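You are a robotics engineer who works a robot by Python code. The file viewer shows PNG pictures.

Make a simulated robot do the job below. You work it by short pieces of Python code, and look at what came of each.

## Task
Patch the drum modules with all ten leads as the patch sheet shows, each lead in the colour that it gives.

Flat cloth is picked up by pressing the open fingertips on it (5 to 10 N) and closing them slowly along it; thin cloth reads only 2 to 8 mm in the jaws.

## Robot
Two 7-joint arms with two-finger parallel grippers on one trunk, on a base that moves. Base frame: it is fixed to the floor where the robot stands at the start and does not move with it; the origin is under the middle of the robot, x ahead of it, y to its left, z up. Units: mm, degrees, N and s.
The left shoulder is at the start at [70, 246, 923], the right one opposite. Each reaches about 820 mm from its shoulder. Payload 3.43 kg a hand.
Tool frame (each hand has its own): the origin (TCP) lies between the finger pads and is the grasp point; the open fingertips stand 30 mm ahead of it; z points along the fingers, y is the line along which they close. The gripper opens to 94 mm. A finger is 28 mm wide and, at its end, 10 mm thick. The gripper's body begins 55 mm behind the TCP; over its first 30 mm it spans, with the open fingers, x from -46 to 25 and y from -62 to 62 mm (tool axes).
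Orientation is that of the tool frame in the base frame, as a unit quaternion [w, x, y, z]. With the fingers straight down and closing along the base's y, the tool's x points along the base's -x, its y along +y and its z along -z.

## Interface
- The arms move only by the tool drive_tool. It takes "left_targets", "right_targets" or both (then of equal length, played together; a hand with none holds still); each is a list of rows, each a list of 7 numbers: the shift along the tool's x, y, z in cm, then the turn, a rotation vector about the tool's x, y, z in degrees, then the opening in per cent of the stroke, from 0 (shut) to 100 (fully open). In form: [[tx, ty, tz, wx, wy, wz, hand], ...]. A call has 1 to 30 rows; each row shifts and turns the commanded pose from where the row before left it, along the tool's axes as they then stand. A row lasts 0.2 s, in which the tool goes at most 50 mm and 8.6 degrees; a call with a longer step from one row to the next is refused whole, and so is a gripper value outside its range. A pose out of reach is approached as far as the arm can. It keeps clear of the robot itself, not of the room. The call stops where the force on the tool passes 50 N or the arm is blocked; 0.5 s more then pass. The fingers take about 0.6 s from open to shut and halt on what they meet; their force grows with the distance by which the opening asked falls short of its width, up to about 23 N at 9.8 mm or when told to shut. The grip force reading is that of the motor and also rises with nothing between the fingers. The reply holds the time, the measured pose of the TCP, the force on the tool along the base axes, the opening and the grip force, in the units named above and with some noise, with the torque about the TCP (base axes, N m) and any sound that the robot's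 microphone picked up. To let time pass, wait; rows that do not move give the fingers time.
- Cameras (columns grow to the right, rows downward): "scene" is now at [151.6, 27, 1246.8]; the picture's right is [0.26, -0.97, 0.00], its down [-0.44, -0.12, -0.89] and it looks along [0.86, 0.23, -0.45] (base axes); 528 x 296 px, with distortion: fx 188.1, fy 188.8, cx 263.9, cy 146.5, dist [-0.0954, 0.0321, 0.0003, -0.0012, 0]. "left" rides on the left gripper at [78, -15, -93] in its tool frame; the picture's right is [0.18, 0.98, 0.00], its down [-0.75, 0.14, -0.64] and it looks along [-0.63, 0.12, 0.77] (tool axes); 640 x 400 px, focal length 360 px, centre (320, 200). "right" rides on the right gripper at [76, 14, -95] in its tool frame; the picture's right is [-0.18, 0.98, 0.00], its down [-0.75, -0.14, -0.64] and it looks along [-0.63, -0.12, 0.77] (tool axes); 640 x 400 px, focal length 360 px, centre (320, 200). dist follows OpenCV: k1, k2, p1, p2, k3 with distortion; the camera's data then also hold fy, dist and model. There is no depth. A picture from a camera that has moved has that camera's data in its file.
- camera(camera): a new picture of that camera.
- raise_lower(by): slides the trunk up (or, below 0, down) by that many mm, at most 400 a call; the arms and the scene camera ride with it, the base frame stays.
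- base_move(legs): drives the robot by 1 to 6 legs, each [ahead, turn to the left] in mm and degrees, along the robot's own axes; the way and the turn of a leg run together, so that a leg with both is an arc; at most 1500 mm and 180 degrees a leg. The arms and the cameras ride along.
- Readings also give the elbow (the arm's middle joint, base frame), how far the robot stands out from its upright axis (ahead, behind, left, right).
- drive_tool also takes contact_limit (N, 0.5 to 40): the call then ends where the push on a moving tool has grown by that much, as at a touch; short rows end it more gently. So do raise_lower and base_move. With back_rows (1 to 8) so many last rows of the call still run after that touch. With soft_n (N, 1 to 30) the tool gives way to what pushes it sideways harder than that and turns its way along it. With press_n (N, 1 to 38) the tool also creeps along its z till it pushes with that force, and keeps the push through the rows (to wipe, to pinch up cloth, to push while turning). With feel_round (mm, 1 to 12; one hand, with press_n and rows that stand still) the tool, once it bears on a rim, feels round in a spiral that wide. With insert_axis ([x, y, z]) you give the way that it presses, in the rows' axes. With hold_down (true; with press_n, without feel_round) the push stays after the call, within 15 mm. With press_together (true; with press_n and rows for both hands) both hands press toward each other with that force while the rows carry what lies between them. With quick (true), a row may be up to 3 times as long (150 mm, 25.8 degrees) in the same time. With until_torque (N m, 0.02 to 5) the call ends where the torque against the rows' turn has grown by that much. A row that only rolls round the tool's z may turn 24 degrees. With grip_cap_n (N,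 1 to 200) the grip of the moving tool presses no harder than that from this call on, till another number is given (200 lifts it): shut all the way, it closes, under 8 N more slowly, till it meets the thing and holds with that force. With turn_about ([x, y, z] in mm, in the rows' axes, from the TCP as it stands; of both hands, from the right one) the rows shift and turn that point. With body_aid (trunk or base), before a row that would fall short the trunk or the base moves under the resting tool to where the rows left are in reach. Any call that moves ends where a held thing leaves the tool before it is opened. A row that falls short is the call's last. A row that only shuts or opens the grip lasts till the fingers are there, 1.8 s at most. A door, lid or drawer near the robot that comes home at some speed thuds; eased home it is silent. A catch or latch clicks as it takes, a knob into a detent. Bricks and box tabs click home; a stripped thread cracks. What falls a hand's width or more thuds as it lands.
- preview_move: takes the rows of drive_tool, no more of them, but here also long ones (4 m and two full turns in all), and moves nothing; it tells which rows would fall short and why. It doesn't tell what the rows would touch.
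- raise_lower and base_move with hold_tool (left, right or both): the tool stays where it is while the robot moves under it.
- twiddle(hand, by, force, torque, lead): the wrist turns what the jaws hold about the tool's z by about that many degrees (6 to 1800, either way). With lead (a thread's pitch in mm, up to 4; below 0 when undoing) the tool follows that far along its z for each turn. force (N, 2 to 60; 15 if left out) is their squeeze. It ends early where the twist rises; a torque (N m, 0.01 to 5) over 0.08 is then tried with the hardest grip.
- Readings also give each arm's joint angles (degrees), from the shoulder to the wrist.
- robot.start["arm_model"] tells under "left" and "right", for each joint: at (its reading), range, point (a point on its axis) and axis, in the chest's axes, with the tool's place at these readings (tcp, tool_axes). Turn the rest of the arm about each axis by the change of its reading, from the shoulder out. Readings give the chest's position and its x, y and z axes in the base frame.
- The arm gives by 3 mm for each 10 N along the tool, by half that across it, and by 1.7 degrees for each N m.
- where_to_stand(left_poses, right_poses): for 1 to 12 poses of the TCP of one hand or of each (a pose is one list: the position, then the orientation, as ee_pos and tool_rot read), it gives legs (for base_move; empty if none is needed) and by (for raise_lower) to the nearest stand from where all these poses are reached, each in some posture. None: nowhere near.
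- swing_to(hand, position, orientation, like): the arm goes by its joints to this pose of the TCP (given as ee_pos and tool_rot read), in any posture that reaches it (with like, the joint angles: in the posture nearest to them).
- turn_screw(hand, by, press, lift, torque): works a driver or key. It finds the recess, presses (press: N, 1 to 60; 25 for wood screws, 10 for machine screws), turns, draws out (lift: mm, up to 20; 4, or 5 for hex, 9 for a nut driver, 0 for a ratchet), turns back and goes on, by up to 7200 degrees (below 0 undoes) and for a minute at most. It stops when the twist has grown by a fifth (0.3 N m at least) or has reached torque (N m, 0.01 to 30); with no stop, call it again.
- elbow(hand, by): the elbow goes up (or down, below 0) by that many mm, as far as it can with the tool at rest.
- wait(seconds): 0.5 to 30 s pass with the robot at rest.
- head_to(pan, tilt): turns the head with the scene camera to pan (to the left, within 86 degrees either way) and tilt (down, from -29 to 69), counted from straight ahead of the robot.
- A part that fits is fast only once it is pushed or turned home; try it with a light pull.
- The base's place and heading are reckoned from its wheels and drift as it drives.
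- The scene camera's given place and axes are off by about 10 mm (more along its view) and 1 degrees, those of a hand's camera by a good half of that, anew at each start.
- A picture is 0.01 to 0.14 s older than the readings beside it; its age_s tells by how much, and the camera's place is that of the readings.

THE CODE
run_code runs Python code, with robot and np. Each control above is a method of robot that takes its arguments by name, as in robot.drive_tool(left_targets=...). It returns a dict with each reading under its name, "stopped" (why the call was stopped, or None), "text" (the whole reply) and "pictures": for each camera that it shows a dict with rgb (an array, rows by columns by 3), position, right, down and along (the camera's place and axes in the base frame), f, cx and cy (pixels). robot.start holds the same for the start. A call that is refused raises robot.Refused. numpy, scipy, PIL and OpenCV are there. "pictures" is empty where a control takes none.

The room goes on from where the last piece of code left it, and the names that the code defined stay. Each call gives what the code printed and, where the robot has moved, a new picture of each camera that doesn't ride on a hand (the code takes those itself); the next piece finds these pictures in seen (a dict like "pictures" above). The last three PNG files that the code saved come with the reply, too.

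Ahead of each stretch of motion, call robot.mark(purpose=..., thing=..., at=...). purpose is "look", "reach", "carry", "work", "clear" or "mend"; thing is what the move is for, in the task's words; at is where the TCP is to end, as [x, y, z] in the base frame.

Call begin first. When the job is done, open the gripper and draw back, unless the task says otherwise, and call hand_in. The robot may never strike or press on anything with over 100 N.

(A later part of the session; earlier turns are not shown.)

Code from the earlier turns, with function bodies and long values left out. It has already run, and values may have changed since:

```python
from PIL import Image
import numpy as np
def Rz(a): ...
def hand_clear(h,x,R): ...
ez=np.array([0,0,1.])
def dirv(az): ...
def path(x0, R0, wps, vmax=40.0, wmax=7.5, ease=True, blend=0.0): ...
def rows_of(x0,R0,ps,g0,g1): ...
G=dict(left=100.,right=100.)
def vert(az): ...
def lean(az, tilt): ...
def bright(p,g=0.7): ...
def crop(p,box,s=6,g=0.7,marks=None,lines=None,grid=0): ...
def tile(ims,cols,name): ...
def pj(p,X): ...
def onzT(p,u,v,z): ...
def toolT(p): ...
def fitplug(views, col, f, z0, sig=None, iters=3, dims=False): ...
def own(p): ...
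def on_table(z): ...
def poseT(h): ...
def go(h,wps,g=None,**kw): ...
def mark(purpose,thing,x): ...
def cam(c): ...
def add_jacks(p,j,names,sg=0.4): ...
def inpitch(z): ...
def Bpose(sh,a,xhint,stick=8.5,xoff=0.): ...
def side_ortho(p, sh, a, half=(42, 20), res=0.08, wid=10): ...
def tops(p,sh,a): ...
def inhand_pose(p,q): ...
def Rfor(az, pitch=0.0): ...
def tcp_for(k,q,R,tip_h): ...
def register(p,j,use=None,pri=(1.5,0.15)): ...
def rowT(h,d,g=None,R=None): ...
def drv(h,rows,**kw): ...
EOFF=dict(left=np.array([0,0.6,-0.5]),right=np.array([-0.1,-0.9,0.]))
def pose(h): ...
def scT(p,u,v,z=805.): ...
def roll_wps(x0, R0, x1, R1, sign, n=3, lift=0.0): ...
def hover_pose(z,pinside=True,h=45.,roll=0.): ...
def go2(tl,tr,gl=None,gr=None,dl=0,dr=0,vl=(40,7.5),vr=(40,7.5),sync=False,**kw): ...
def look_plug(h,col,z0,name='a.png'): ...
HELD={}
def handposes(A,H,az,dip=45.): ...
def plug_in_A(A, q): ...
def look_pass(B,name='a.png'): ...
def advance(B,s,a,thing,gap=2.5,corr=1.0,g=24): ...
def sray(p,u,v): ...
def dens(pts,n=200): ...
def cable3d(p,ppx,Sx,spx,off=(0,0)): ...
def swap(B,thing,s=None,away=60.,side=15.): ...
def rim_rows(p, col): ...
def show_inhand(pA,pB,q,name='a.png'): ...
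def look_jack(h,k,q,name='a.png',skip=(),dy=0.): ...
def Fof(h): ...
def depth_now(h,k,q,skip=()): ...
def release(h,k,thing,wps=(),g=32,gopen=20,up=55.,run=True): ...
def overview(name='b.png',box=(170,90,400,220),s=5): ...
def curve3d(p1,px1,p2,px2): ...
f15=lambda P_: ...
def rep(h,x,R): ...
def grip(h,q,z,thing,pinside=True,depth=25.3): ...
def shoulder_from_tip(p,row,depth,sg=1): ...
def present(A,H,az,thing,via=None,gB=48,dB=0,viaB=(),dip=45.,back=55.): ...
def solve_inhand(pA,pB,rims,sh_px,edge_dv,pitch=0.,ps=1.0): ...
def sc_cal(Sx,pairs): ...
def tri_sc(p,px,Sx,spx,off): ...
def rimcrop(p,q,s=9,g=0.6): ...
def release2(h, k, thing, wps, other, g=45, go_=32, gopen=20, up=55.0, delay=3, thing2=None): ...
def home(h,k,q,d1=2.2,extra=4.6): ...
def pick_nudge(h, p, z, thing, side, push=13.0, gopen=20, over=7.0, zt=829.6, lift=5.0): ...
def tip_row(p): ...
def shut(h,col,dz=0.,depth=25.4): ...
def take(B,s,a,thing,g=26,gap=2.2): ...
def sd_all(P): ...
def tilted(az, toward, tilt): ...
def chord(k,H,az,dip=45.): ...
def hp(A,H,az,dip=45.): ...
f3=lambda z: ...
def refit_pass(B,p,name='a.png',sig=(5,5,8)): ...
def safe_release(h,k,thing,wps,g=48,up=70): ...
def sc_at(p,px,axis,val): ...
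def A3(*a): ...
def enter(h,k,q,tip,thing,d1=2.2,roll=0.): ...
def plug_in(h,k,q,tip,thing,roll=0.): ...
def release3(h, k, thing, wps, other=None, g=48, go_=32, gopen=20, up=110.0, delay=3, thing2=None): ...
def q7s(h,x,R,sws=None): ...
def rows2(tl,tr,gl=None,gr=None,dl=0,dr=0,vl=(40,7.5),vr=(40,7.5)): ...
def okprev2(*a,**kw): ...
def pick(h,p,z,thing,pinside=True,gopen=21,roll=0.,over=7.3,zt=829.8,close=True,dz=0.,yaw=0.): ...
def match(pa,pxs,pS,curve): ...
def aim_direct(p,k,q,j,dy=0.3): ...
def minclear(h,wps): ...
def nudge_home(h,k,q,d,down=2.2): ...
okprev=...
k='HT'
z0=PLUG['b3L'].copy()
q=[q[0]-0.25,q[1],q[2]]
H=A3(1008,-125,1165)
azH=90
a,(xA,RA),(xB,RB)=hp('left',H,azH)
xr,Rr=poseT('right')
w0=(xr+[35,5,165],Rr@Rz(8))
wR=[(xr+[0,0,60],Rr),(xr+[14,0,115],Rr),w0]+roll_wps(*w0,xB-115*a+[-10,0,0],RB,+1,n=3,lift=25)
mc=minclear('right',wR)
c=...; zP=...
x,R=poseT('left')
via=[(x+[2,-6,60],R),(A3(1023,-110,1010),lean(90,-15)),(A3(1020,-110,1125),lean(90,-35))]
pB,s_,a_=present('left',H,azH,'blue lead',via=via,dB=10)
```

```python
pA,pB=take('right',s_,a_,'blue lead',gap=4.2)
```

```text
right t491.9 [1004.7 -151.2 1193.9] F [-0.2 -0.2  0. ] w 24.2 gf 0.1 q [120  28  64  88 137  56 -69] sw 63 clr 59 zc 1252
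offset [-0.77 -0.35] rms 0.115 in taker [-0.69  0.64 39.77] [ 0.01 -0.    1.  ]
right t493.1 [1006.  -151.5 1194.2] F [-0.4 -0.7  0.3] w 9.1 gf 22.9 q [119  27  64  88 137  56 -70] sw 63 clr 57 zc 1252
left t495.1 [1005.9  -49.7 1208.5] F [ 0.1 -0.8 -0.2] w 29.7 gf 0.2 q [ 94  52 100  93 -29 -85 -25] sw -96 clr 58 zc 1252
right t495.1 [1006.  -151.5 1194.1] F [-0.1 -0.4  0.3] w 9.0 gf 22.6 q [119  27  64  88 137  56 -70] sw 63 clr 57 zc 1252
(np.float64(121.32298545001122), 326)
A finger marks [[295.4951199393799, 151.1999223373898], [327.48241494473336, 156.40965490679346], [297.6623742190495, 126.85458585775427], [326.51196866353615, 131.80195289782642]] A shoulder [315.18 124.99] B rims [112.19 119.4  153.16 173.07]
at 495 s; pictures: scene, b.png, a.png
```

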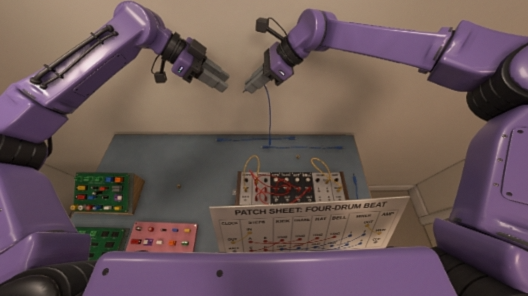

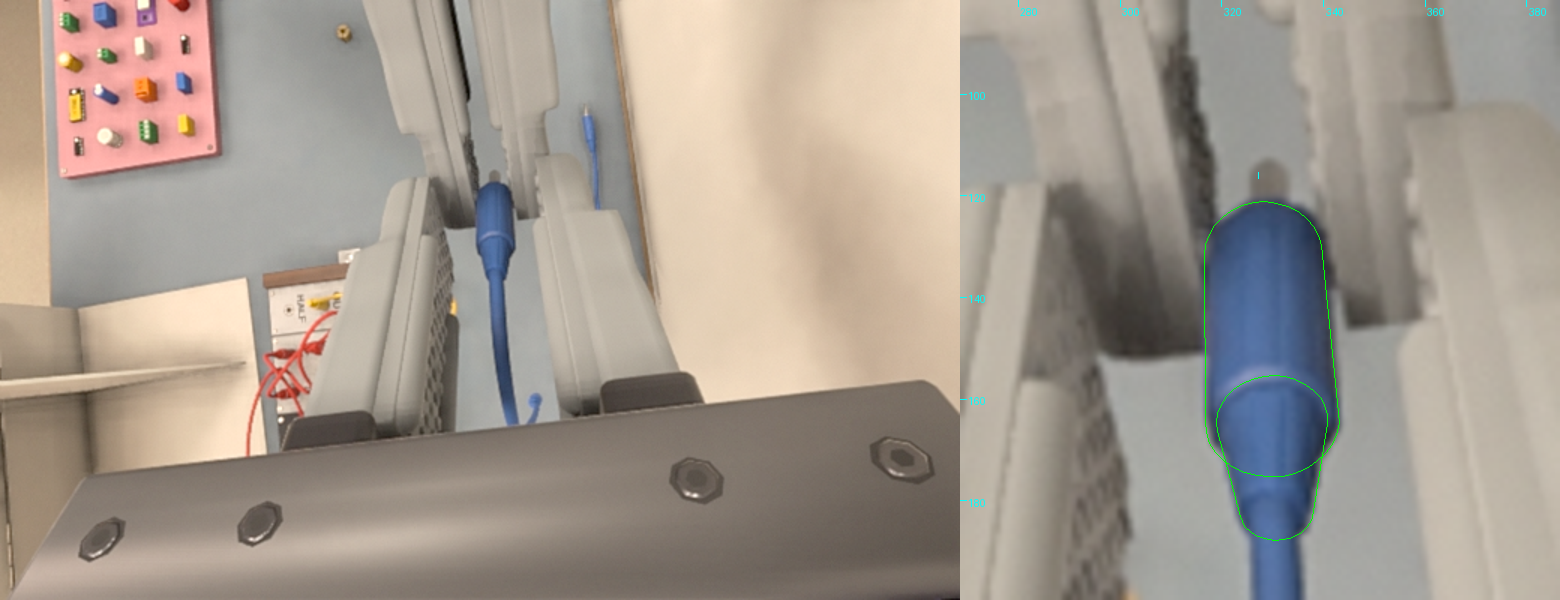

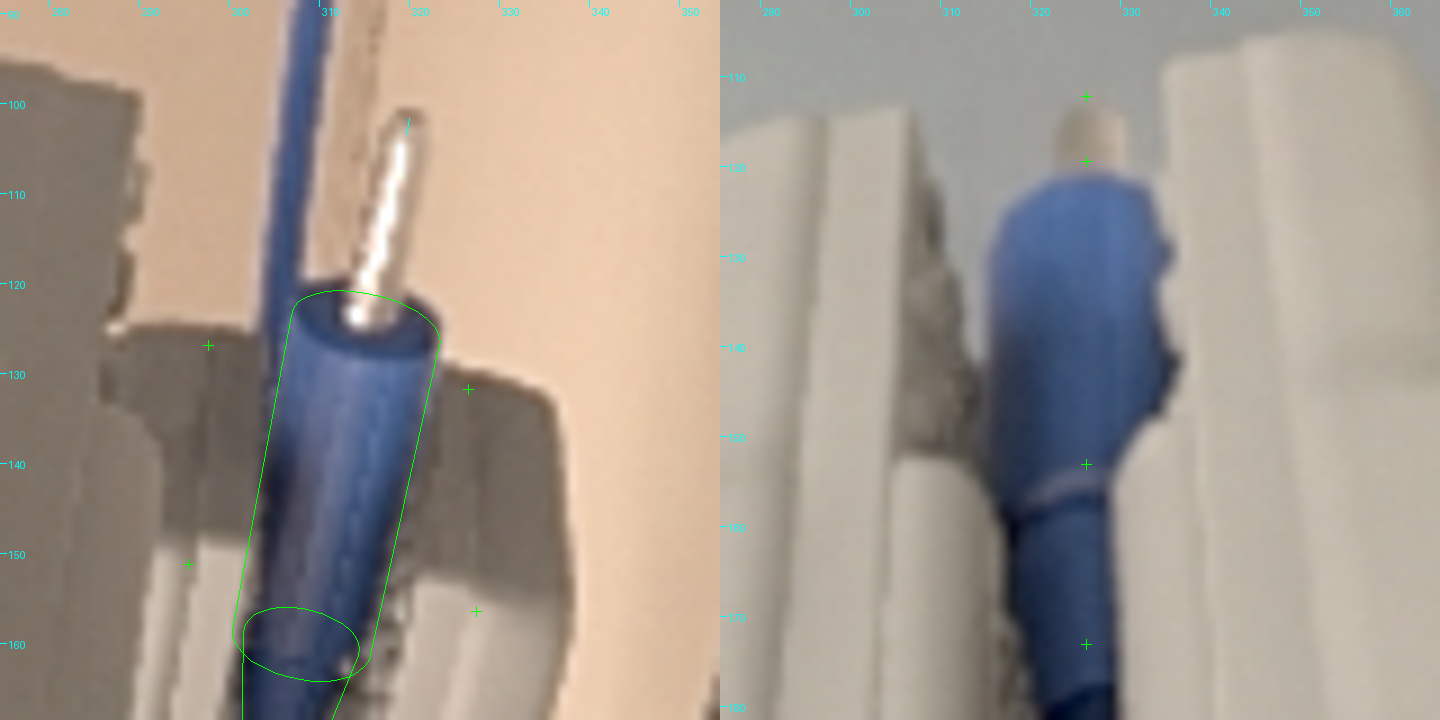

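```python
q=solve_inhand(pA,pB,[112.4,120.7,156.3,177.3],123.9,-2.5)
k='M1';Ri=Rfor(226,q[2]);xh=tcp_for(k,q,Ri,9);print(xh)
wR=[(A3(988,-180,1185),tilted(145,90,24)),(A3(965,-203,1155),tilted(195,90,8)),(A3(950,-213,1112),vert(224)),(A3(897,-288,1040),vert(228)),(A3(853,-343,987),tilted(228,200,3)),(xh+[8,8,36],Ri),(xh,Ri)]
wL=[(A3(1000,-10,1150),lean(80,-30)),(A3(1010,-45,1000),lean(62,-12))]
print(minclear('right',wR),minclear('left',wL),q7s('right',xh,Ri))
if okprev2(wL,wR,dl=8,vr=(28,7.5)) and minclear('right',wR)[0]>24:
    mark('carry','blue lead',xh)
    go2(wL,wR,gl=32,gr=0,dl=8,vr=(28,7.5))
    pJ,tip,j=look_jack('right',k,q,dy=0.25);rimcrop(pJ,q).save('c.png');ps=overview()
    if k in j: print(aim_direct(pJ,k,q,j,0.25))
```

```text
in hand [-0.02 39.53  1.45] res [ 0.26  0.2  -0.01 -0.53  0.15  1.45]
[ 817.86 -380.06  908.36]
(np.float64(34.6), 56, 57) (np.float64(29.5), 16, 17) 18:-144(c53 m13) 36:-150(c51 m13) 54:-159(c41 m12) 72:-169(c25 m2)
preview2: right hand would fall short: row 10, 11, 12, 13, 14 (row 10: joint 7 at its end (1 is at the shoulder); short by 12.0 mm and 9.0 degrees; another posture of the arm reaches the last pose; with body_aid the robot looks for a place from which the rows are in reach)
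at 495 s; pictures: scene
```

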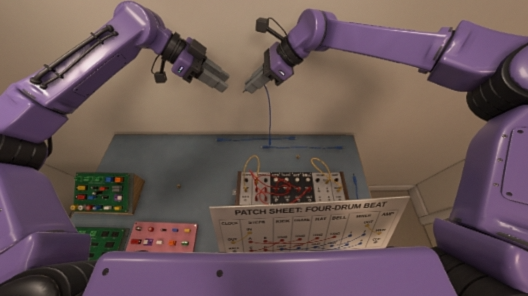

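```python
Ri=Rfor(216,q[2]);xh=tcp_for(k,q,Ri,9)
wR=[(A3(985,-175,1185),tilted(135,90,24)),(A3(958,-192,1155),tilted(174,90,8)),(A3(942,-198,1112),vert(196)),(A3(893,-280,1040),vert(206)),(A3(852,-340,987),tilted(213,200,3)),(xh+[8,8,36],Ri),(xh,Ri)]
wL=[(A3(995,-10,1150),lean(82,-30)),(A3(1000,-45,1000),lean(66,-12))]
print(minclear('right',wR),minclear('left',wL))
if okprev2(wL,wR,dl=8,vr=(28,7.5)) and minclear('right',wR)[0]>24:
    mark('carry','blue lead',xh)
    go2(wL,wR,gl=32,gr=0,dl=8,vr=(28,7.5))
    pJ,tip,j=look_jack('right',k,q,dy=0.25);rimcrop(pJ,q).save('c.png');ps=overview()
    if k in j: print(aim_direct(pJ,k,q,j,0.25))
```

```text
(np.float64(21.7), 50, 51) (np.float64(41.9), 15, 17)
preview2: every row is in reach
at 495 s; pictures: scene
```

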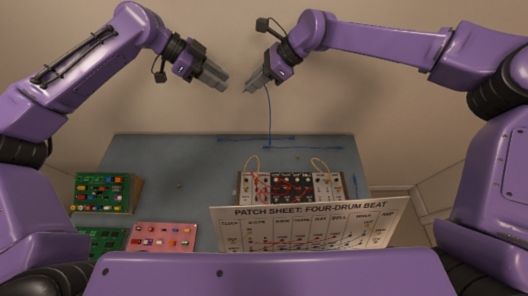

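```python
Ri=Rfor(226,q[2]);xh=tcp_for(k,q,Ri,9)
wR=[(A3(985,-175,1185),tilted(135,90,24)),(A3(958,-192,1155),tilted(174,90,8)),(A3(942,-198,1112),vert(196)),(A3(893,-280,1040),vert(208)),(A3(852,-340,987),tilted(217,200,3)),(xh+[8,8,36],Rfor(223,q[2])),(xh,Ri)]
print(minclear('right',wR),hand_clear('right',xh-[0,0,24],Ri))
if okprev2(wL,wR,dl=8,vr=(28,7.5)) and minclear('right',wR)[0]>24:
    mark('carry','blue lead',xh)
    go2(wL,wR,gl=32,gr=0,dl=8,vr=(28,7.5))
    pJ,tip,j=look_jack('right',k,q,dy=0.25);rimcrop(pJ,q).save('c.png');ps=overview()
    if k in j: print(aim_direct(pJ,k,q,j,0.25))
```

```text
(np.float64(34.6), 50, 51) 30.658669978572924
preview2: every row is in reach
left t501.3 [999.4 -44.3 999.7] F [-0.3  0.5 -0.1] w 29.7 gf 0.0 q [ 85  39  86  89 -55 -93 -38] sw -88 clr 47 zc 1252
right t501.3 [ 817.2 -380.3  905.5] F [-0.4 -0.2  0.8] w 9.0 gf 23.1 q [ 121   40   25  130   67   47 -157] sw 49 clr 47 zc 1252
{'KO': ([-0.7, 1.0], 0.22), 'SO': ([-1.1, 0.4], 1.32), 'HO': ([-1.2, 0.5], 1.19), 'BO': ([-1.1, 0.4], 1.2), 'M2': ([-1.3, 0.9], 0.66), 'M3': ([-1.2, 0.8], 0.8)}
aim M1 [-1.3  0.5] 0.82
used ['SO', 'HO', 'BO', 'M2', 'M3', 'M1'] e [ 0.95 -0.75  0.65 -0.06 -0.04  0.  ] rms 0.19 tip-jack [ 0.31 -0.15  6.62] axis [-0.  0. -1.] front row 121.2 model [112.5 120.7 156.2 176.9]
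[0.56 0.24 5.97]
at 503 s; pictures: scene, a.png, c.png, b.png
```

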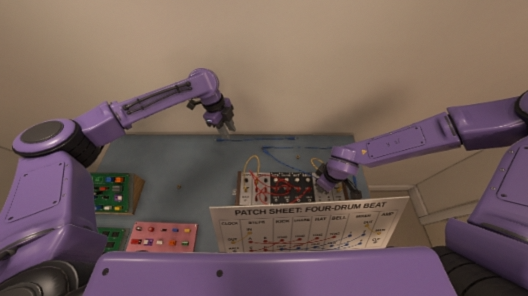

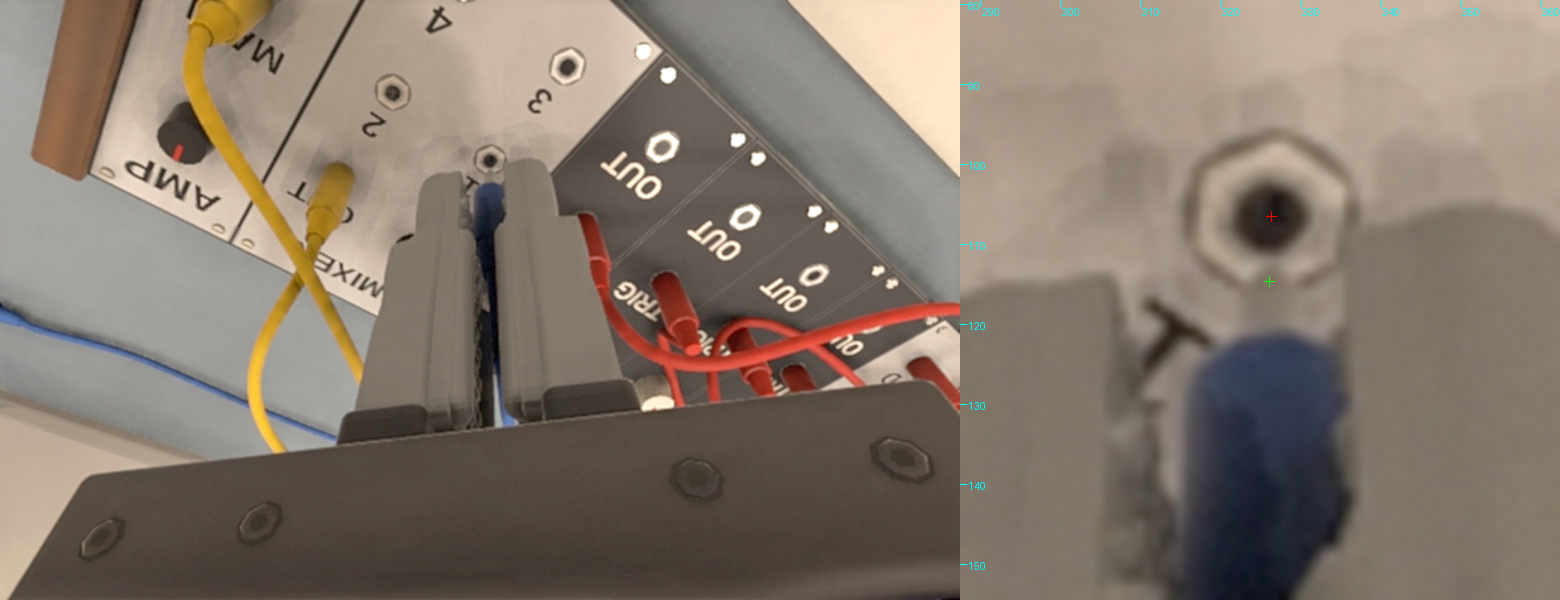

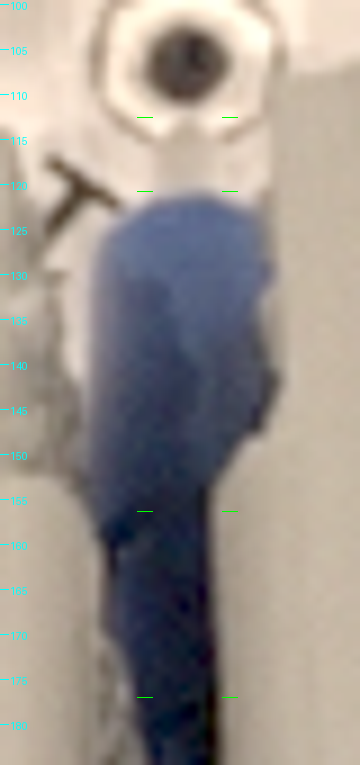

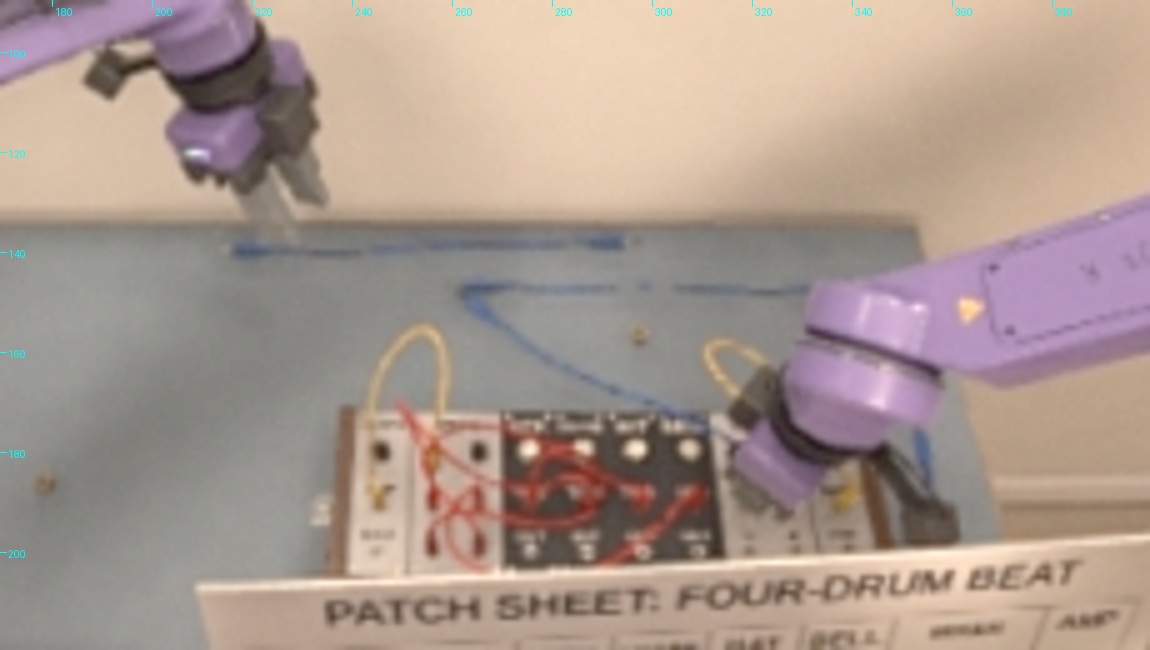

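```python
pl=cam('left');c0=pj(pl,A3(1035,-175,805))[0].astype(int);print(c0)
tile([Image.fromarray(bright(pl)).resize((960,600)),crop(pl,(c0[0]-50,c0[1]-50,c0[0]+50,c0[1]+50),6,grid=10)],2,'a.png')
```

```text
[399 112]
at 503 s; pictures: a.png
```

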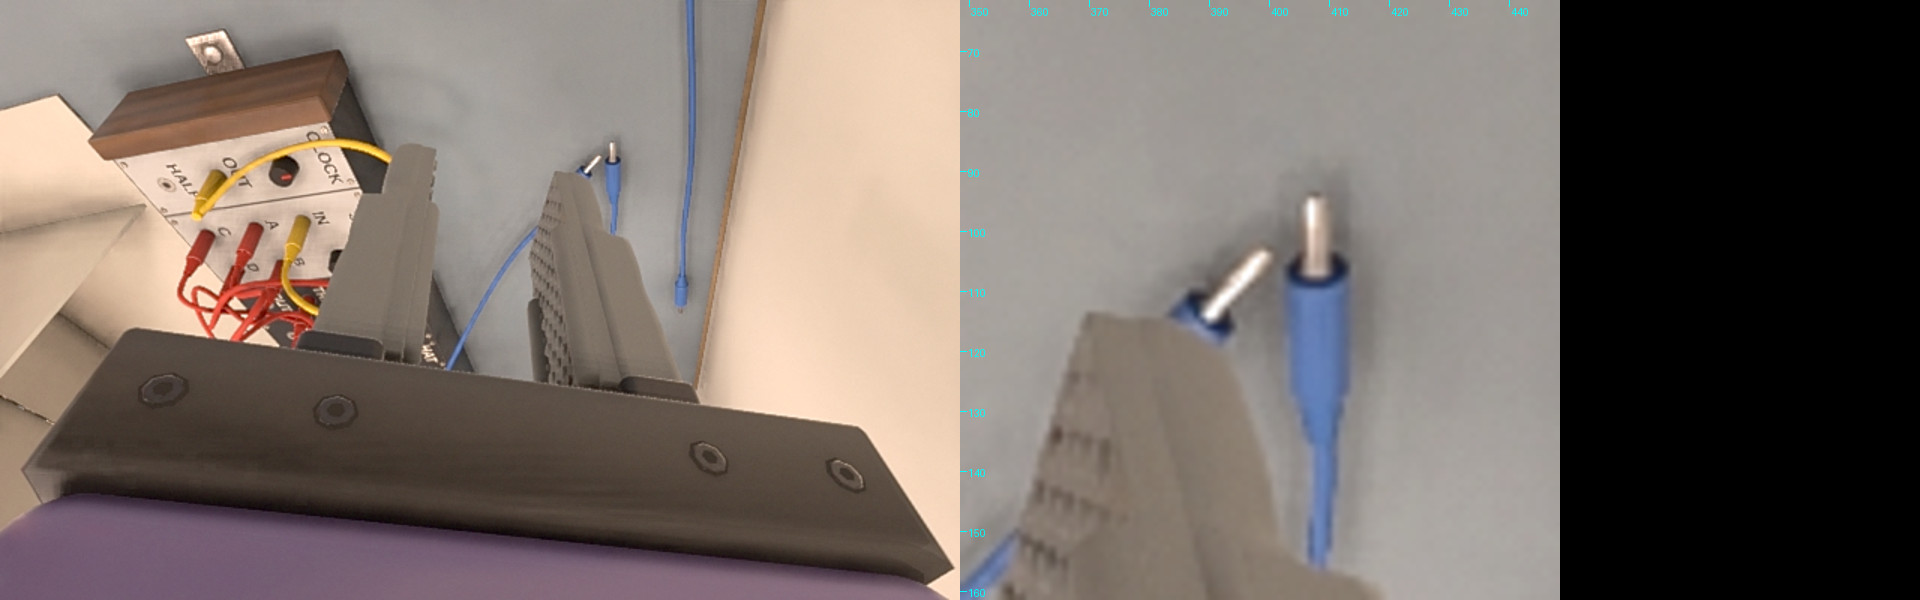

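```python
q=[q[0]-0.15,q[1],q[2]]
ok=plug_in('right',k,q,np.array([0.5,0.1,6.4]),'blue lead')
pl=cam('left');tile([Image.fromarray(bright(pl)).resize((960,600)),crop(pl,(c0[0]-50,c0[1]-50,c0[0]+50,c0[1]+50),6,grid=10)],2,'a.png')
```

```text
right t504.0 [ 818.7 -379.9  898.3] F [-0.8 -0.2  1.8] w 9.0 gf 23.3 q [ 119   39   25  129   66   47 -156] sw 49 clr 47 zc 1252
  mean F [-0.52 -0.08  0.97]
  tip-jack [ 1.29 -0.15 -1.43] ['KO', 'SO', 'HO', 'BO', 'M2', 'M3'] front row 121.3
right t505.7 [ 816.8 -379.   885. ] F [-2.6 -1.6 13.4] w 9.0 gf 22.8 q [ 116   38   25  128   64   46 -154] sw 49 clr 47 zc 1252
   >> None ['heard: snap']
  mean F [-1.98 -1.57 12.03]
  tip-jack [  0.34  -0.08 -14.46] ['HO', 'BO', 'M2', 'M3'] front row 120.6
HOME
at 506 s; pictures: scene, c.png, a.png
```

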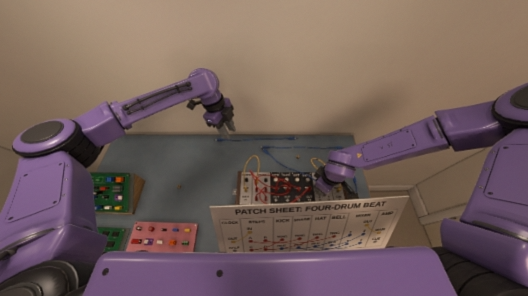

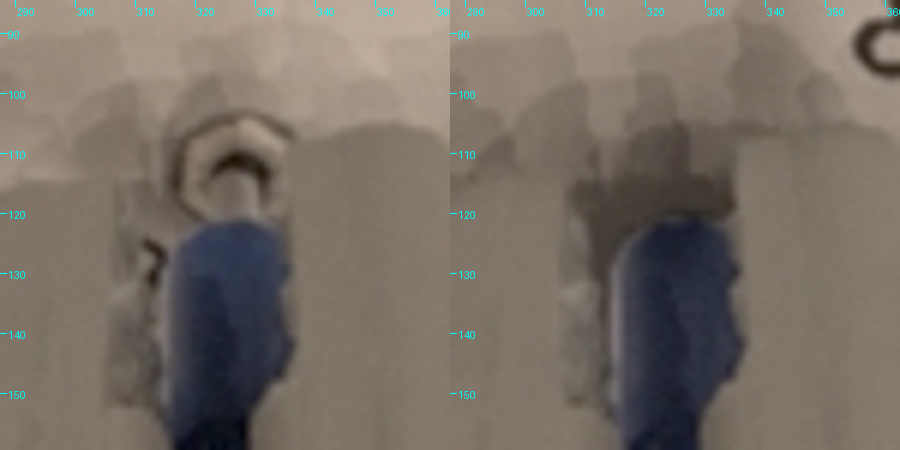

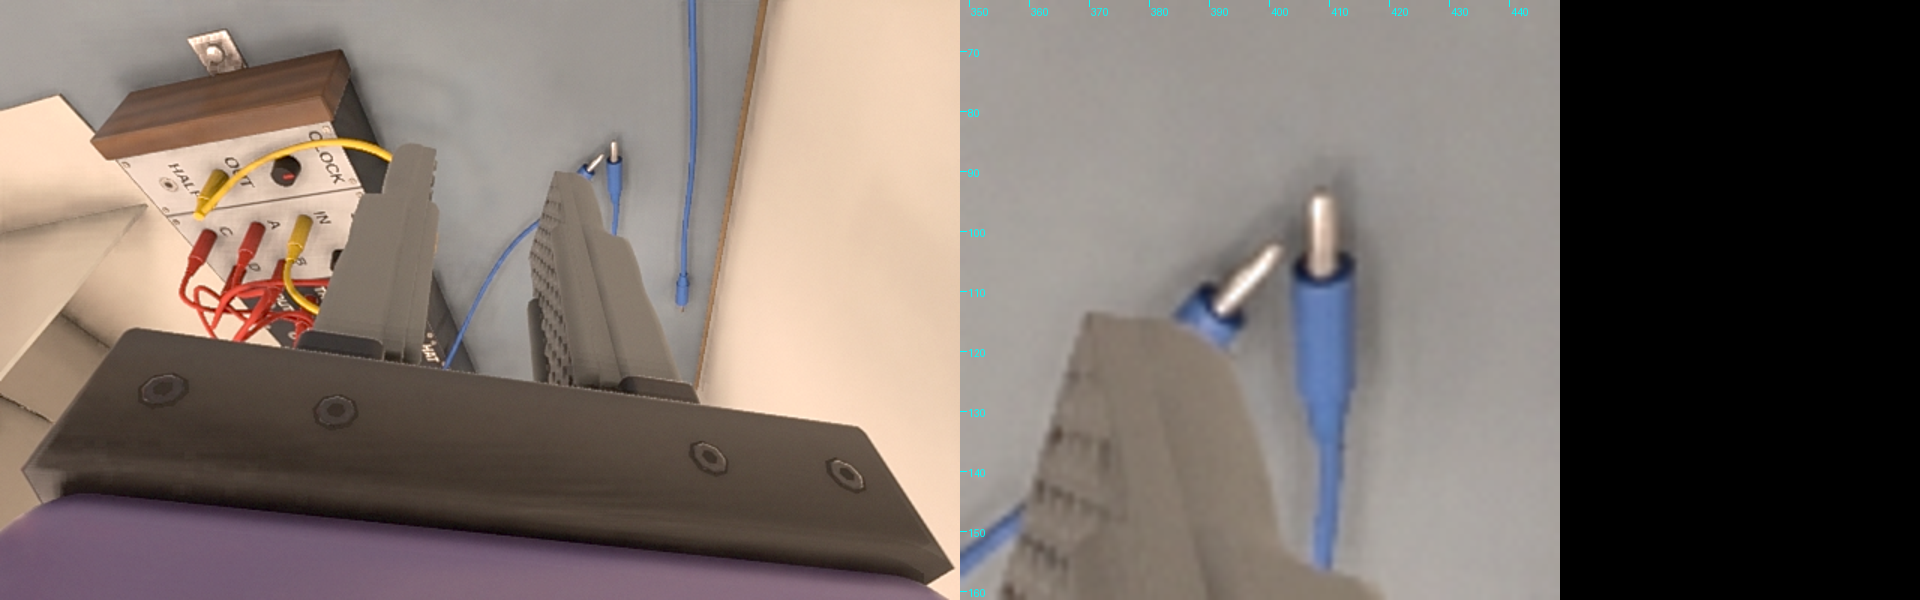

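```python
H=A3(943,-192,1020);azH=62;print(chord('M1',H,azH))
a,(xA,RA),(xB,RB)=hp('left',H,azH)
print(q7s('left',xA,RA),'|',q7s('right',xB,RB),'|',q7s('right',xB-110*a,RB),hand_clear('left',xA,RA))
xr,Rr=poseT('right');w0=(A3(872,-350,1055),vert(205))
wR=[(xr+[0,0,55],Rr),(xr+[24,12,120],Rr@Rz(6)),w0]+roll_wps(*w0,xB-110*a+[5,0,10],RB,+1,n=3,lift=15)
mc=minclear('right',wR);print(mc)
if mc[0]>24:
  r=release3('right','M1','blue lead',wR)
  pl=cam('left');tile([Image.fromarray(bright(pl)).resize((960,600)),crop(pl,(c0[0]-50,c0[1]-50,c0[0]+50,c0[1]+50),6,grid=10)],2,'a.png');ps=overview()
```

```text
259.64907291088383
-119:-37(c48 m27) -102:-46(c48 m46) -84:-57(c48 m54) -66:-71(c48 m49) -48:-85(c48 m42) -29:-99(c48 m31) | 18:-164(c111 m7) 42:102(c108 m19) 59:27(c94 m19) 78:10(c68 m19) 96:-2(c41 m19) 114:-14(c13 m19) | 18:-132(c111 m3) 36:-89(c111 m3) 59:-14(c111 m7) 78:-10(c96 m7) 96:-14(c67 m7) 114:-22(c31 m0) 41.36982461745083
(np.float64(30.8), 0, 51)
right preview: every row is in reach
right t512.1 [ 899.6 -284.4 1135.7] F [0.1 0.1 0.1] w 45.1 gf 0.0 q [144  62  37 134 101  32 -14] sw 67 clr 116 zc 1253
at 512 s; pictures: scene, a.png, b.png
```

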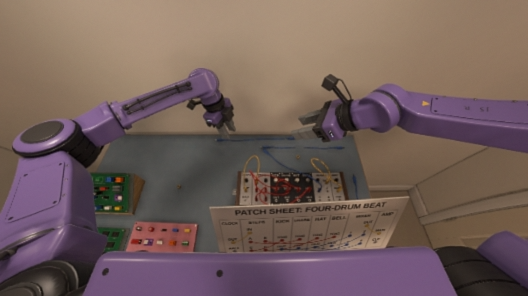

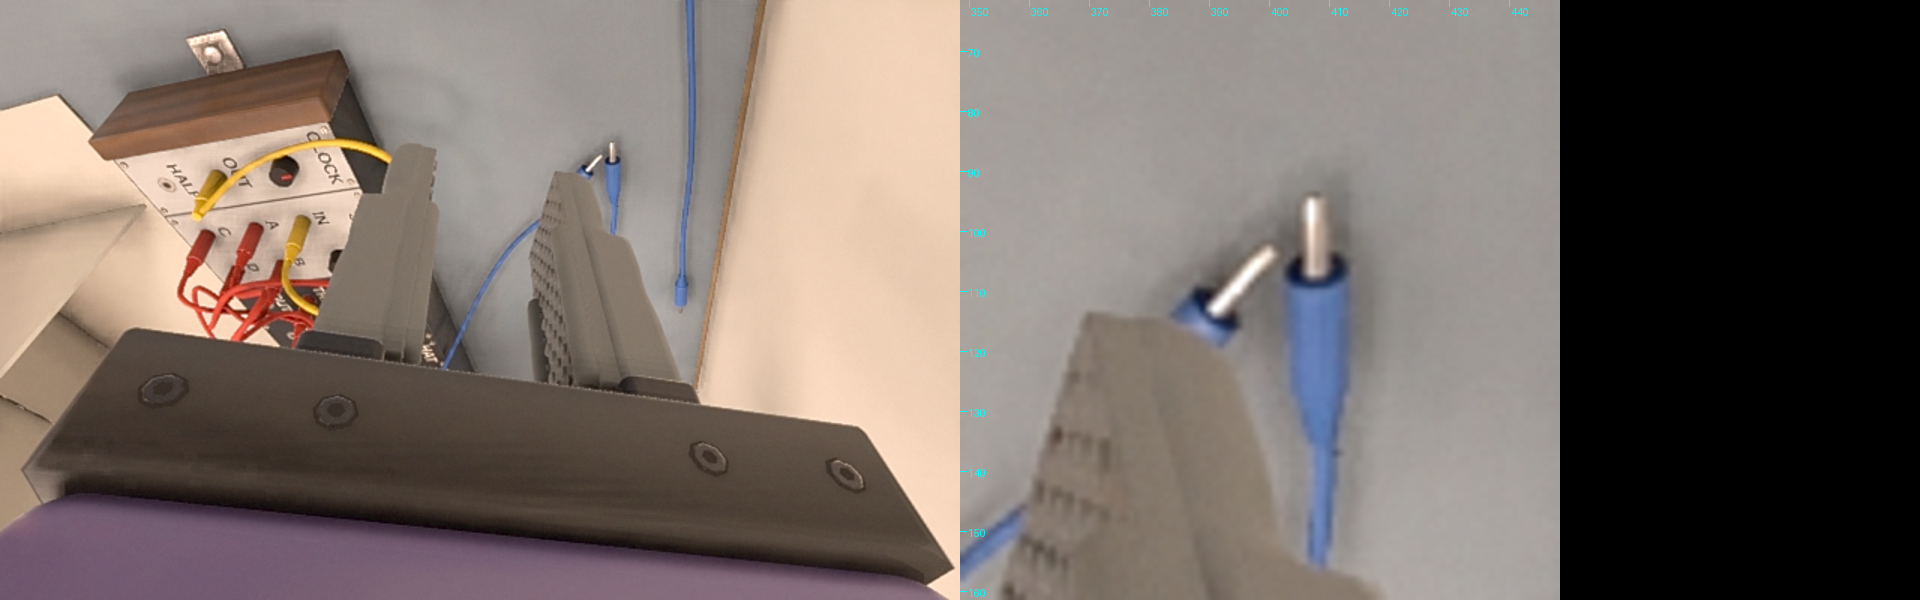

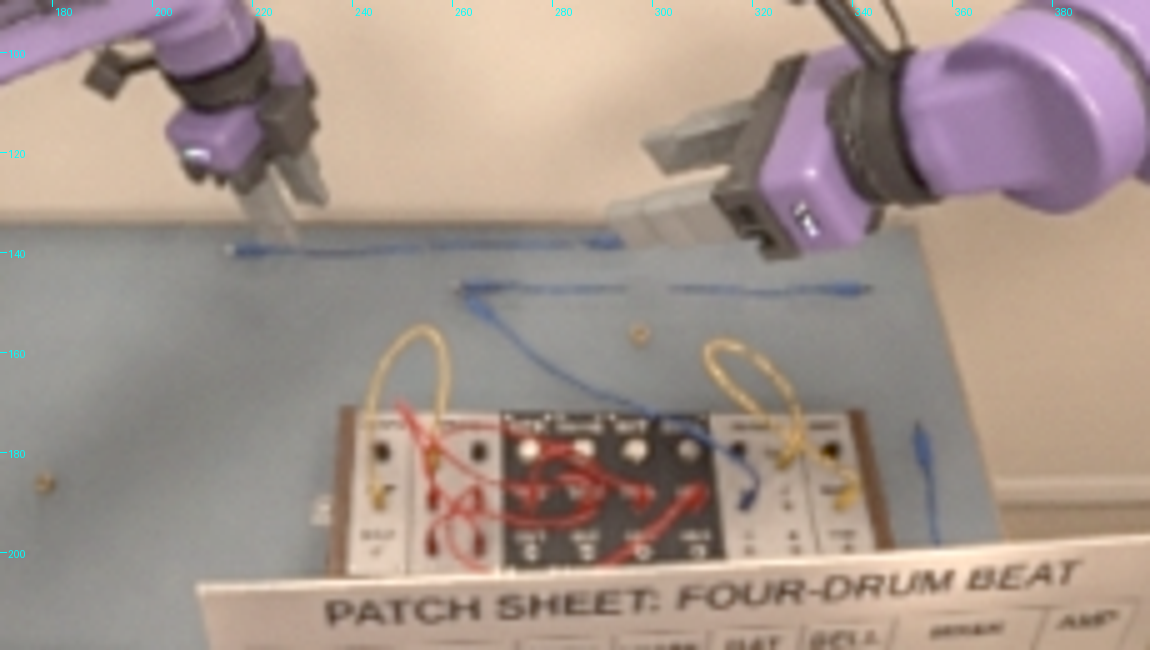

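```python
s1=onzT(pl,389.5,113.5,804.8);t1=onzT(pl,400.5,103,804.8);az0=np.degrees(np.arctan2(*(t1-s1)[1::-1]));print(s1,t1,az0,onzT(pl,407.8,106,804.8),onzT(pl,407.3,94.5,804.8))
z0=[s1[0],s1[1],az0]
RL=vert(52);xL=s1-13*dirv(az0)+[0,0,25.2+45]
wL=[(xL+[0,25,60],vert(56)),(xL,RL)]
print(minclear('left',wL),q7s('left',xL-[0,0,45],RL))
if 'every' in okprev('left',wL):
    mark('reach','blue lead (second plug)',xL);go('left',wL,g=30)
    pP,zP=look_plug('left','b',z0)
    zb,e=fitplug([(pP,own(pP))],'b',on_table,[1042,-171,89],iters=4);print('b2',zb,e)
```

```text
[1024.21 -176.01  804.8 ] [1035.06 -166.06  804.8 ] 42.527648600819376 [1041.4  -170.74  804.8 ] [1041.57 -158.03  804.8 ]
(np.float64(41.0), 14, 15) -119:-49(c50 m23) -102:-49(c50 m25) -84:-50(c50 m23) -66:-54(c50 m20) -48:-60(c50 m15) -29:-68(c50 m8)
left preview: every row is in reach
left t514.0 [1013.8 -184.6  876. ] F [-0.2 -0.6 -0.1] w 28.2 gf 0.1 q [ 75   5  80  60 -72 -86 -45] sw -88 clr 48 zc 1251
plug [1026.28 -175.57   46.97] rms 0.114 moved [2.07 0.44 4.45]
b2 [1042.58 -171.5    88.97] 0.10581919824462875
at 514 s; pictures: scene, a.png
```

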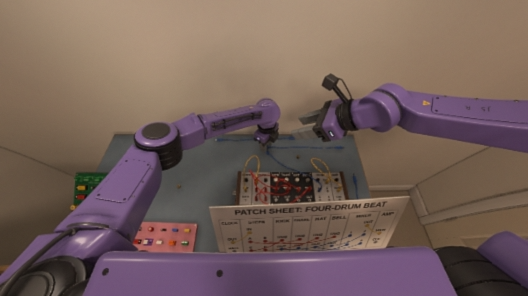

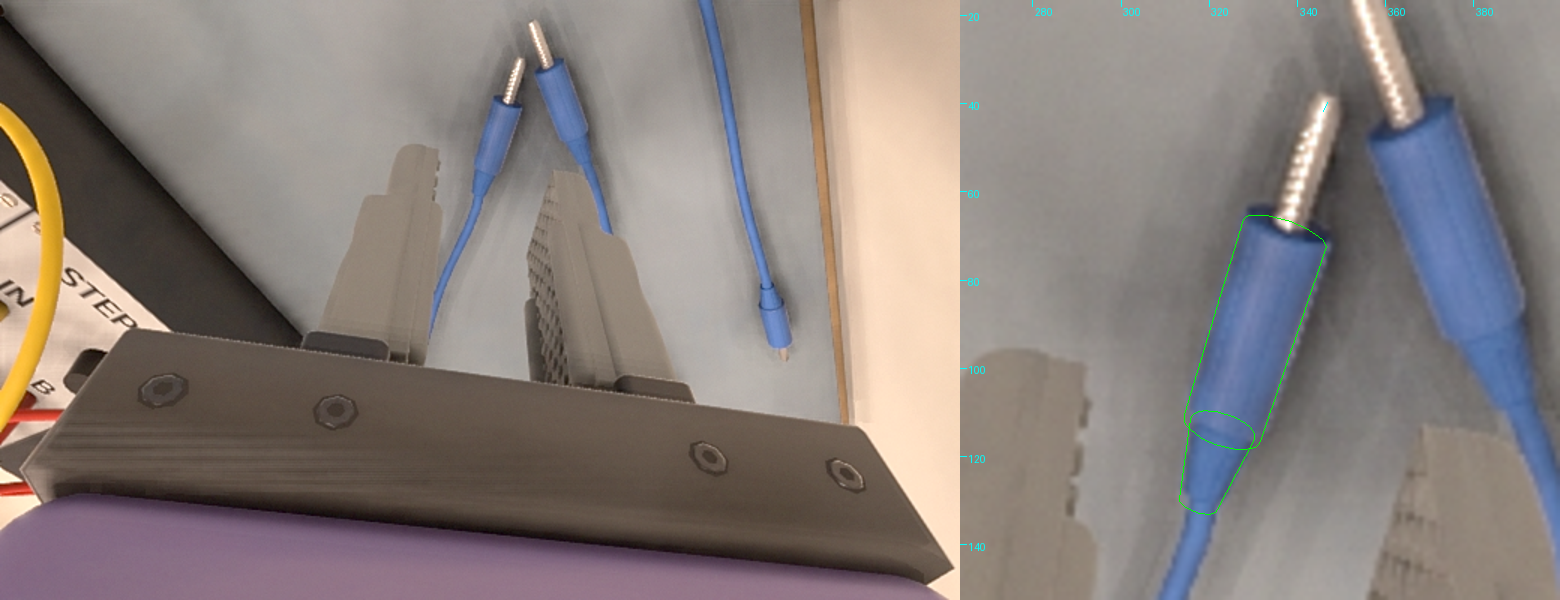

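```python
xt,Rt=toolT(pP);xf,_=poseT('left');R=vert(52)
off=xf-xt;zz=830.6-EOFF['left'][2]
x1=A3(1011.5+off[0],-188.2+off[1],zz+1.5);x2=A3(1011.5+off[0],-152.8+off[1],zz+1.5);x3=x2-[0,0,1.5]
mark('reach','blue lead (second plug)',x3)
ps_=path(xf,Rt,[(x1+ez*16,R)],22,7.5,ease=False)+[(x1+ez*6,R,1),(x1+ez*1,R,1),(x1,R,1)]+[(x1+(x2-x1)*t,R,1) for t in (0.12,0.32,0.55,0.78,0.94)]+[(x3,R,1)]
drv('left',rows_of(xf,Rt,ps_,G['left'],22)+[[0,0,0,0,0,0,22]]);c=cam('left')
tile([Image.fromarray(bright(c)).resize((960,600)),crop(c,(255,70,405,220),4,grid=20)],2,'a.png')
```

```text
left t516.5 [1013.6 -152.3  830.5] F [-0.   0.5  0.4] w 20.2 gf 0.0 q [ 70   8  80  59 -78 -81 -50] sw -89 clr 49 zc 1252
at 517 s; pictures: scene, a.png
```

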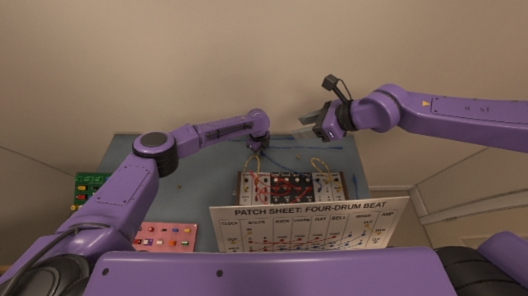

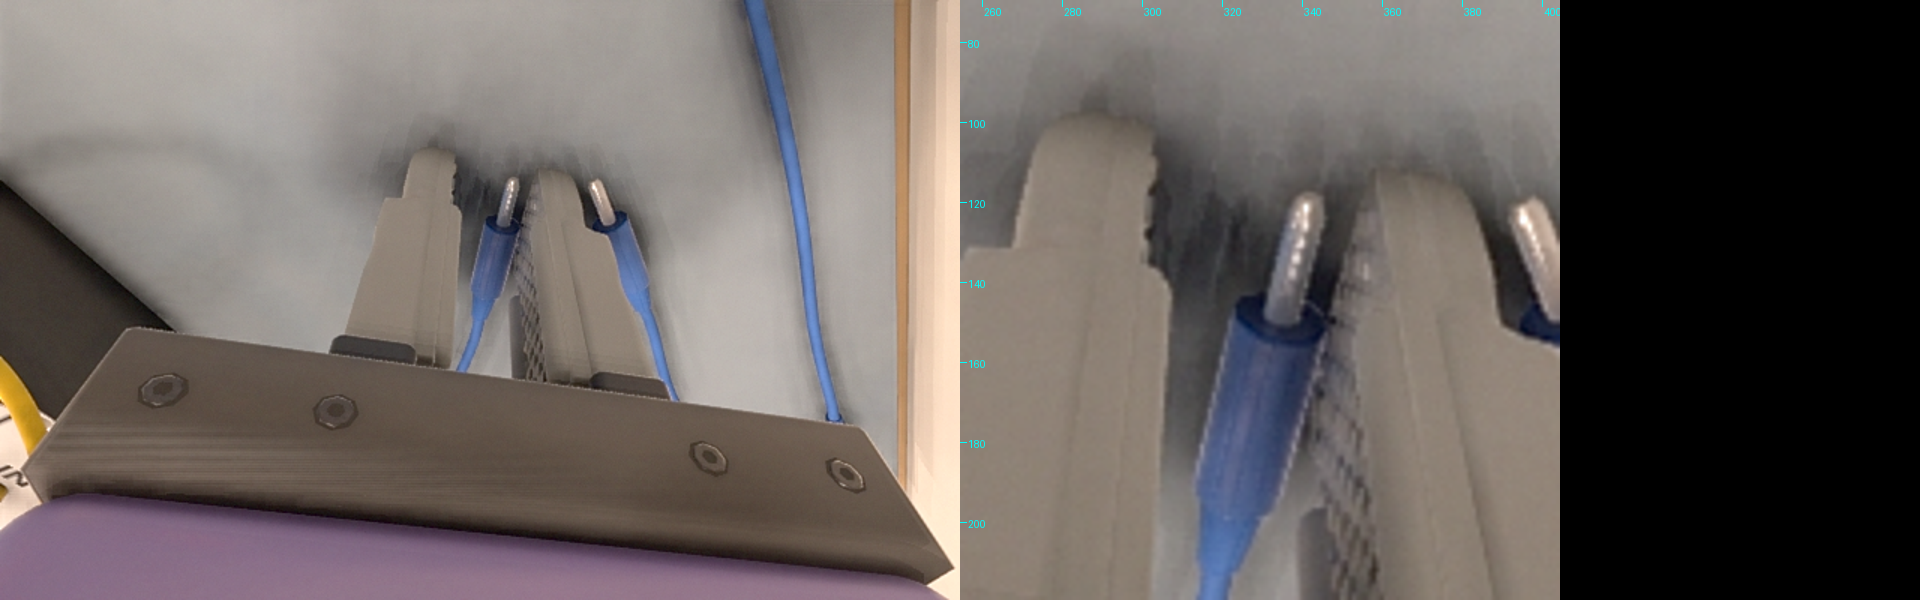

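```python
drv('left',[[0.48,0.12,0,0,0,0,22],[0,0,0,0,0,0,22],[0,0,0,0,0,0,22]])
c=shut('left','b',dz=0,depth=25.8)
```

```text
left t517.2 [1017.3 -148.7  830.5] F [-0.6 -0.2  0.1] w 20.4 gf 0.1 q [ 70   8  80  58 -77 -81 -52] sw -89 clr 45 zc 1252
left t518.2 [1017.5 -148.6  830.5] F [0.5 0.3 1.6] w 8.8 gf 23.3 q [ 70   8  80  58 -77 -81 -52] sw -89 clr 44 zc 1252
at 518 s; pictures: scene, c.png
```

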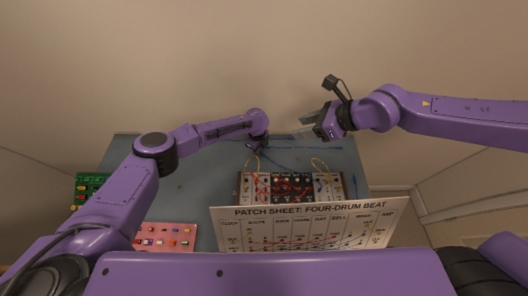

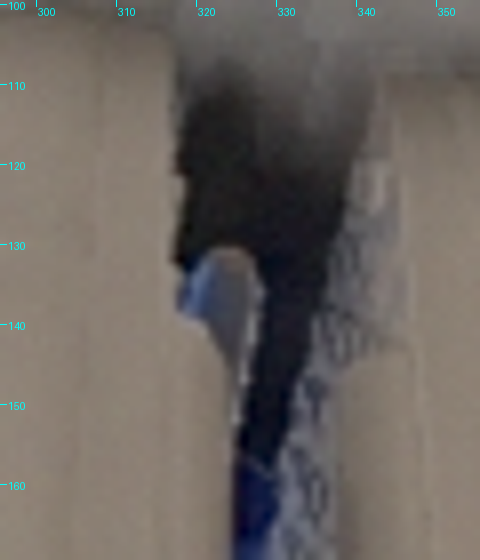

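```python
HELD['left']['s']=np.array([shoulder_from_tip(c,130.2,25.8),0,25.8]);print(HELD['left'])
x,R=poseT('left')
pB,s_,a_=present('left',H,azH,'blue lead',via=[(x+[-6,-7,45],R)],dB=4)
q3,s3,a3=refit_pass('right',pB,'c.png')
```

```text
{'s': array([-8.97,  0.  , 25.8 ]), 'sg': 1, 'col': 'b'}
left preview: every row is in reach
right preview: every row is in reach
left t520.6 [ 952.5 -172.2 1032.2] F [-0.7  0.2  0.2] w 8.8 gf 22.7 q [ 72  31 100  85 -38 -86 -47] sw -101 clr 48 zc 1254
right t520.6 [ 909.9 -252.2 1086.7] F [ 0.5  0.  -0.6] w 45.1 gf 0.1 q [136  48  36 131  90  17   7] sw 57 clr 107 zc 1254
offset [ 0.25 -0.73] rms 0.113 in taker [ 0.86 -0.32 95.09] [0. 0. 1.]
offset [ 0.23 -0.77 -0.87] rms 0.113 in taker [ 0.9  -0.34 95.09] [0.02 0.   1.  ]
at 521 s; pictures: scene, a.png, c.png
```

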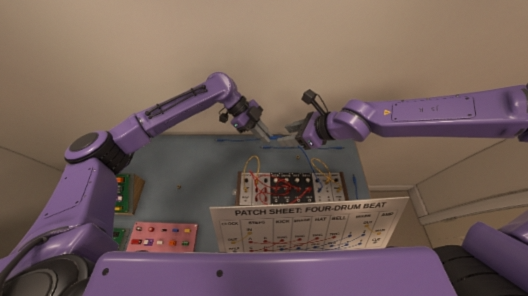

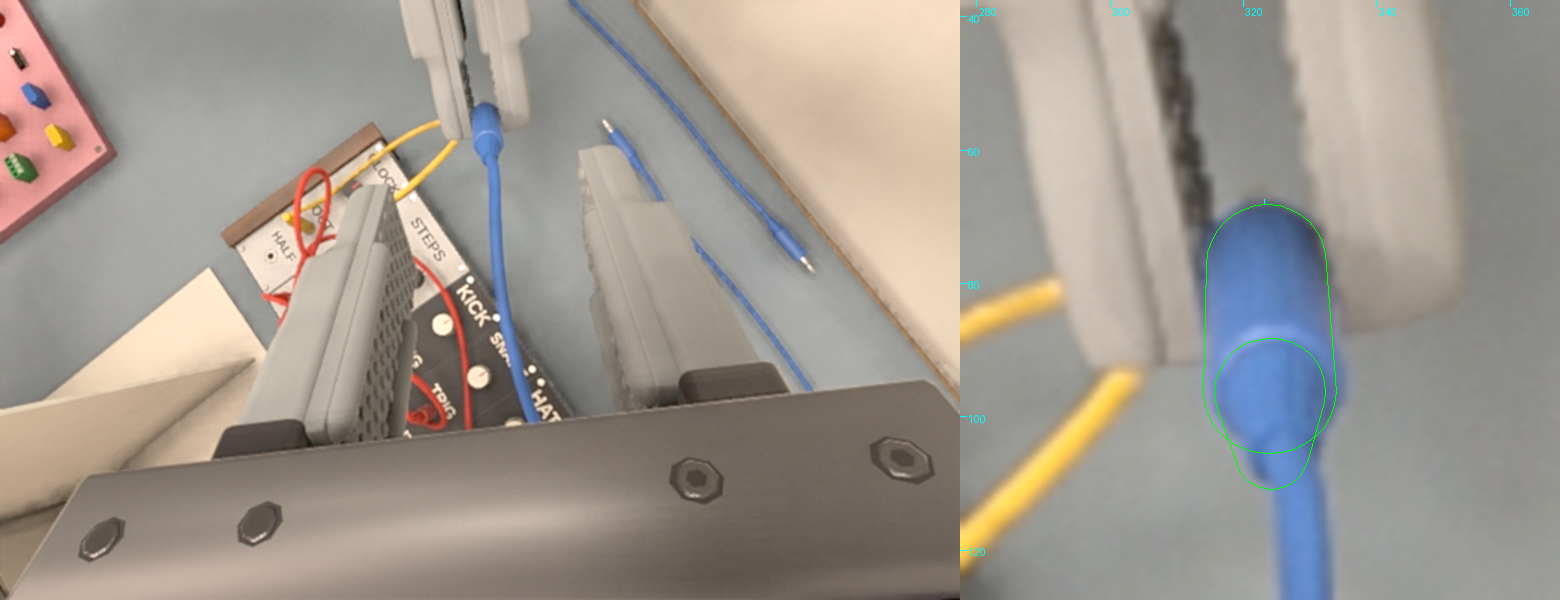

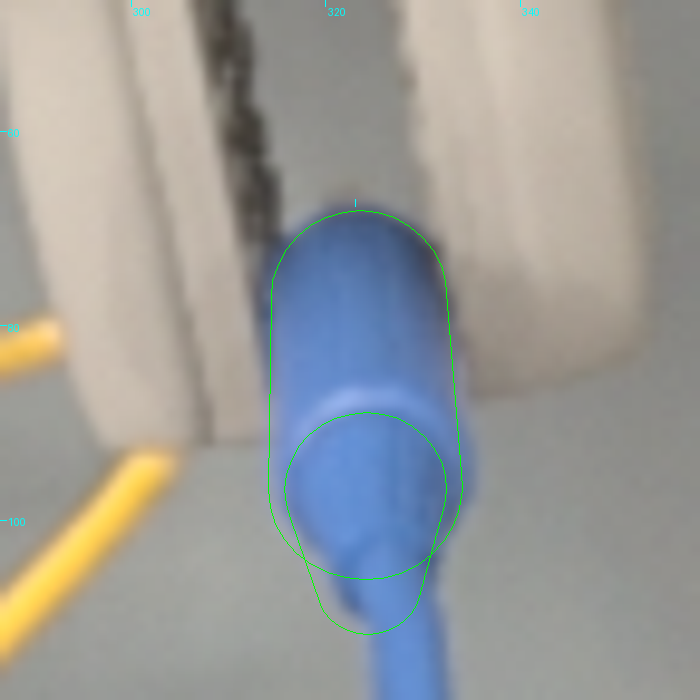

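```python
pA,pB=take('right',s_,a_,'blue lead',gap=4.8)
```

```text
right t521.9 [ 931.1 -215.4 1046.3] F [ 0.6 -0.6  0.7] w 24.3 gf 0.1 q [123  40  42 124  67  15  30] sw 57 clr 98 zc 1254
offset [ 0.66 -1.36] rms 0.159 in taker [ 0.13 -1.23 36.61] [0.01 0.   1.  ]
right t522.6 [ 929.8 -214.4 1047.8] F [ 0.6 -0.8  0. ] w 8.9 gf 22.8 q [123  40  43 124  66  16  31] sw 57 clr 97 zc 1254
left t524.6 [ 978.7 -124.2 1063.4] F [-0.6  0.1  0.2] w 30.0 gf 0.0 q [ 76  35 100  82 -30 -93 -49] sw -100 clr 21 zc 1254
right t524.6 [ 929.8 -214.3 1047.7] F [-0.2  0.2  0. ] w 8.9 gf 23.1 q [123  40  43 124  66  16  31] sw 58 clr 97 zc 1254
(np.float64(124.62562085252962), 326)
A finger marks [[294.45722329475853, 147.21369702896877], [326.522351828236, 152.33237093668947], [296.88428648147215, 123.164537367754], [325.8040218977889, 128.01403796474415]] A shoulder [314.15 120.97] B rims [112.19 119.4  153.16 173.07]
at 525 s; pictures: scene, b.png, a.png
```

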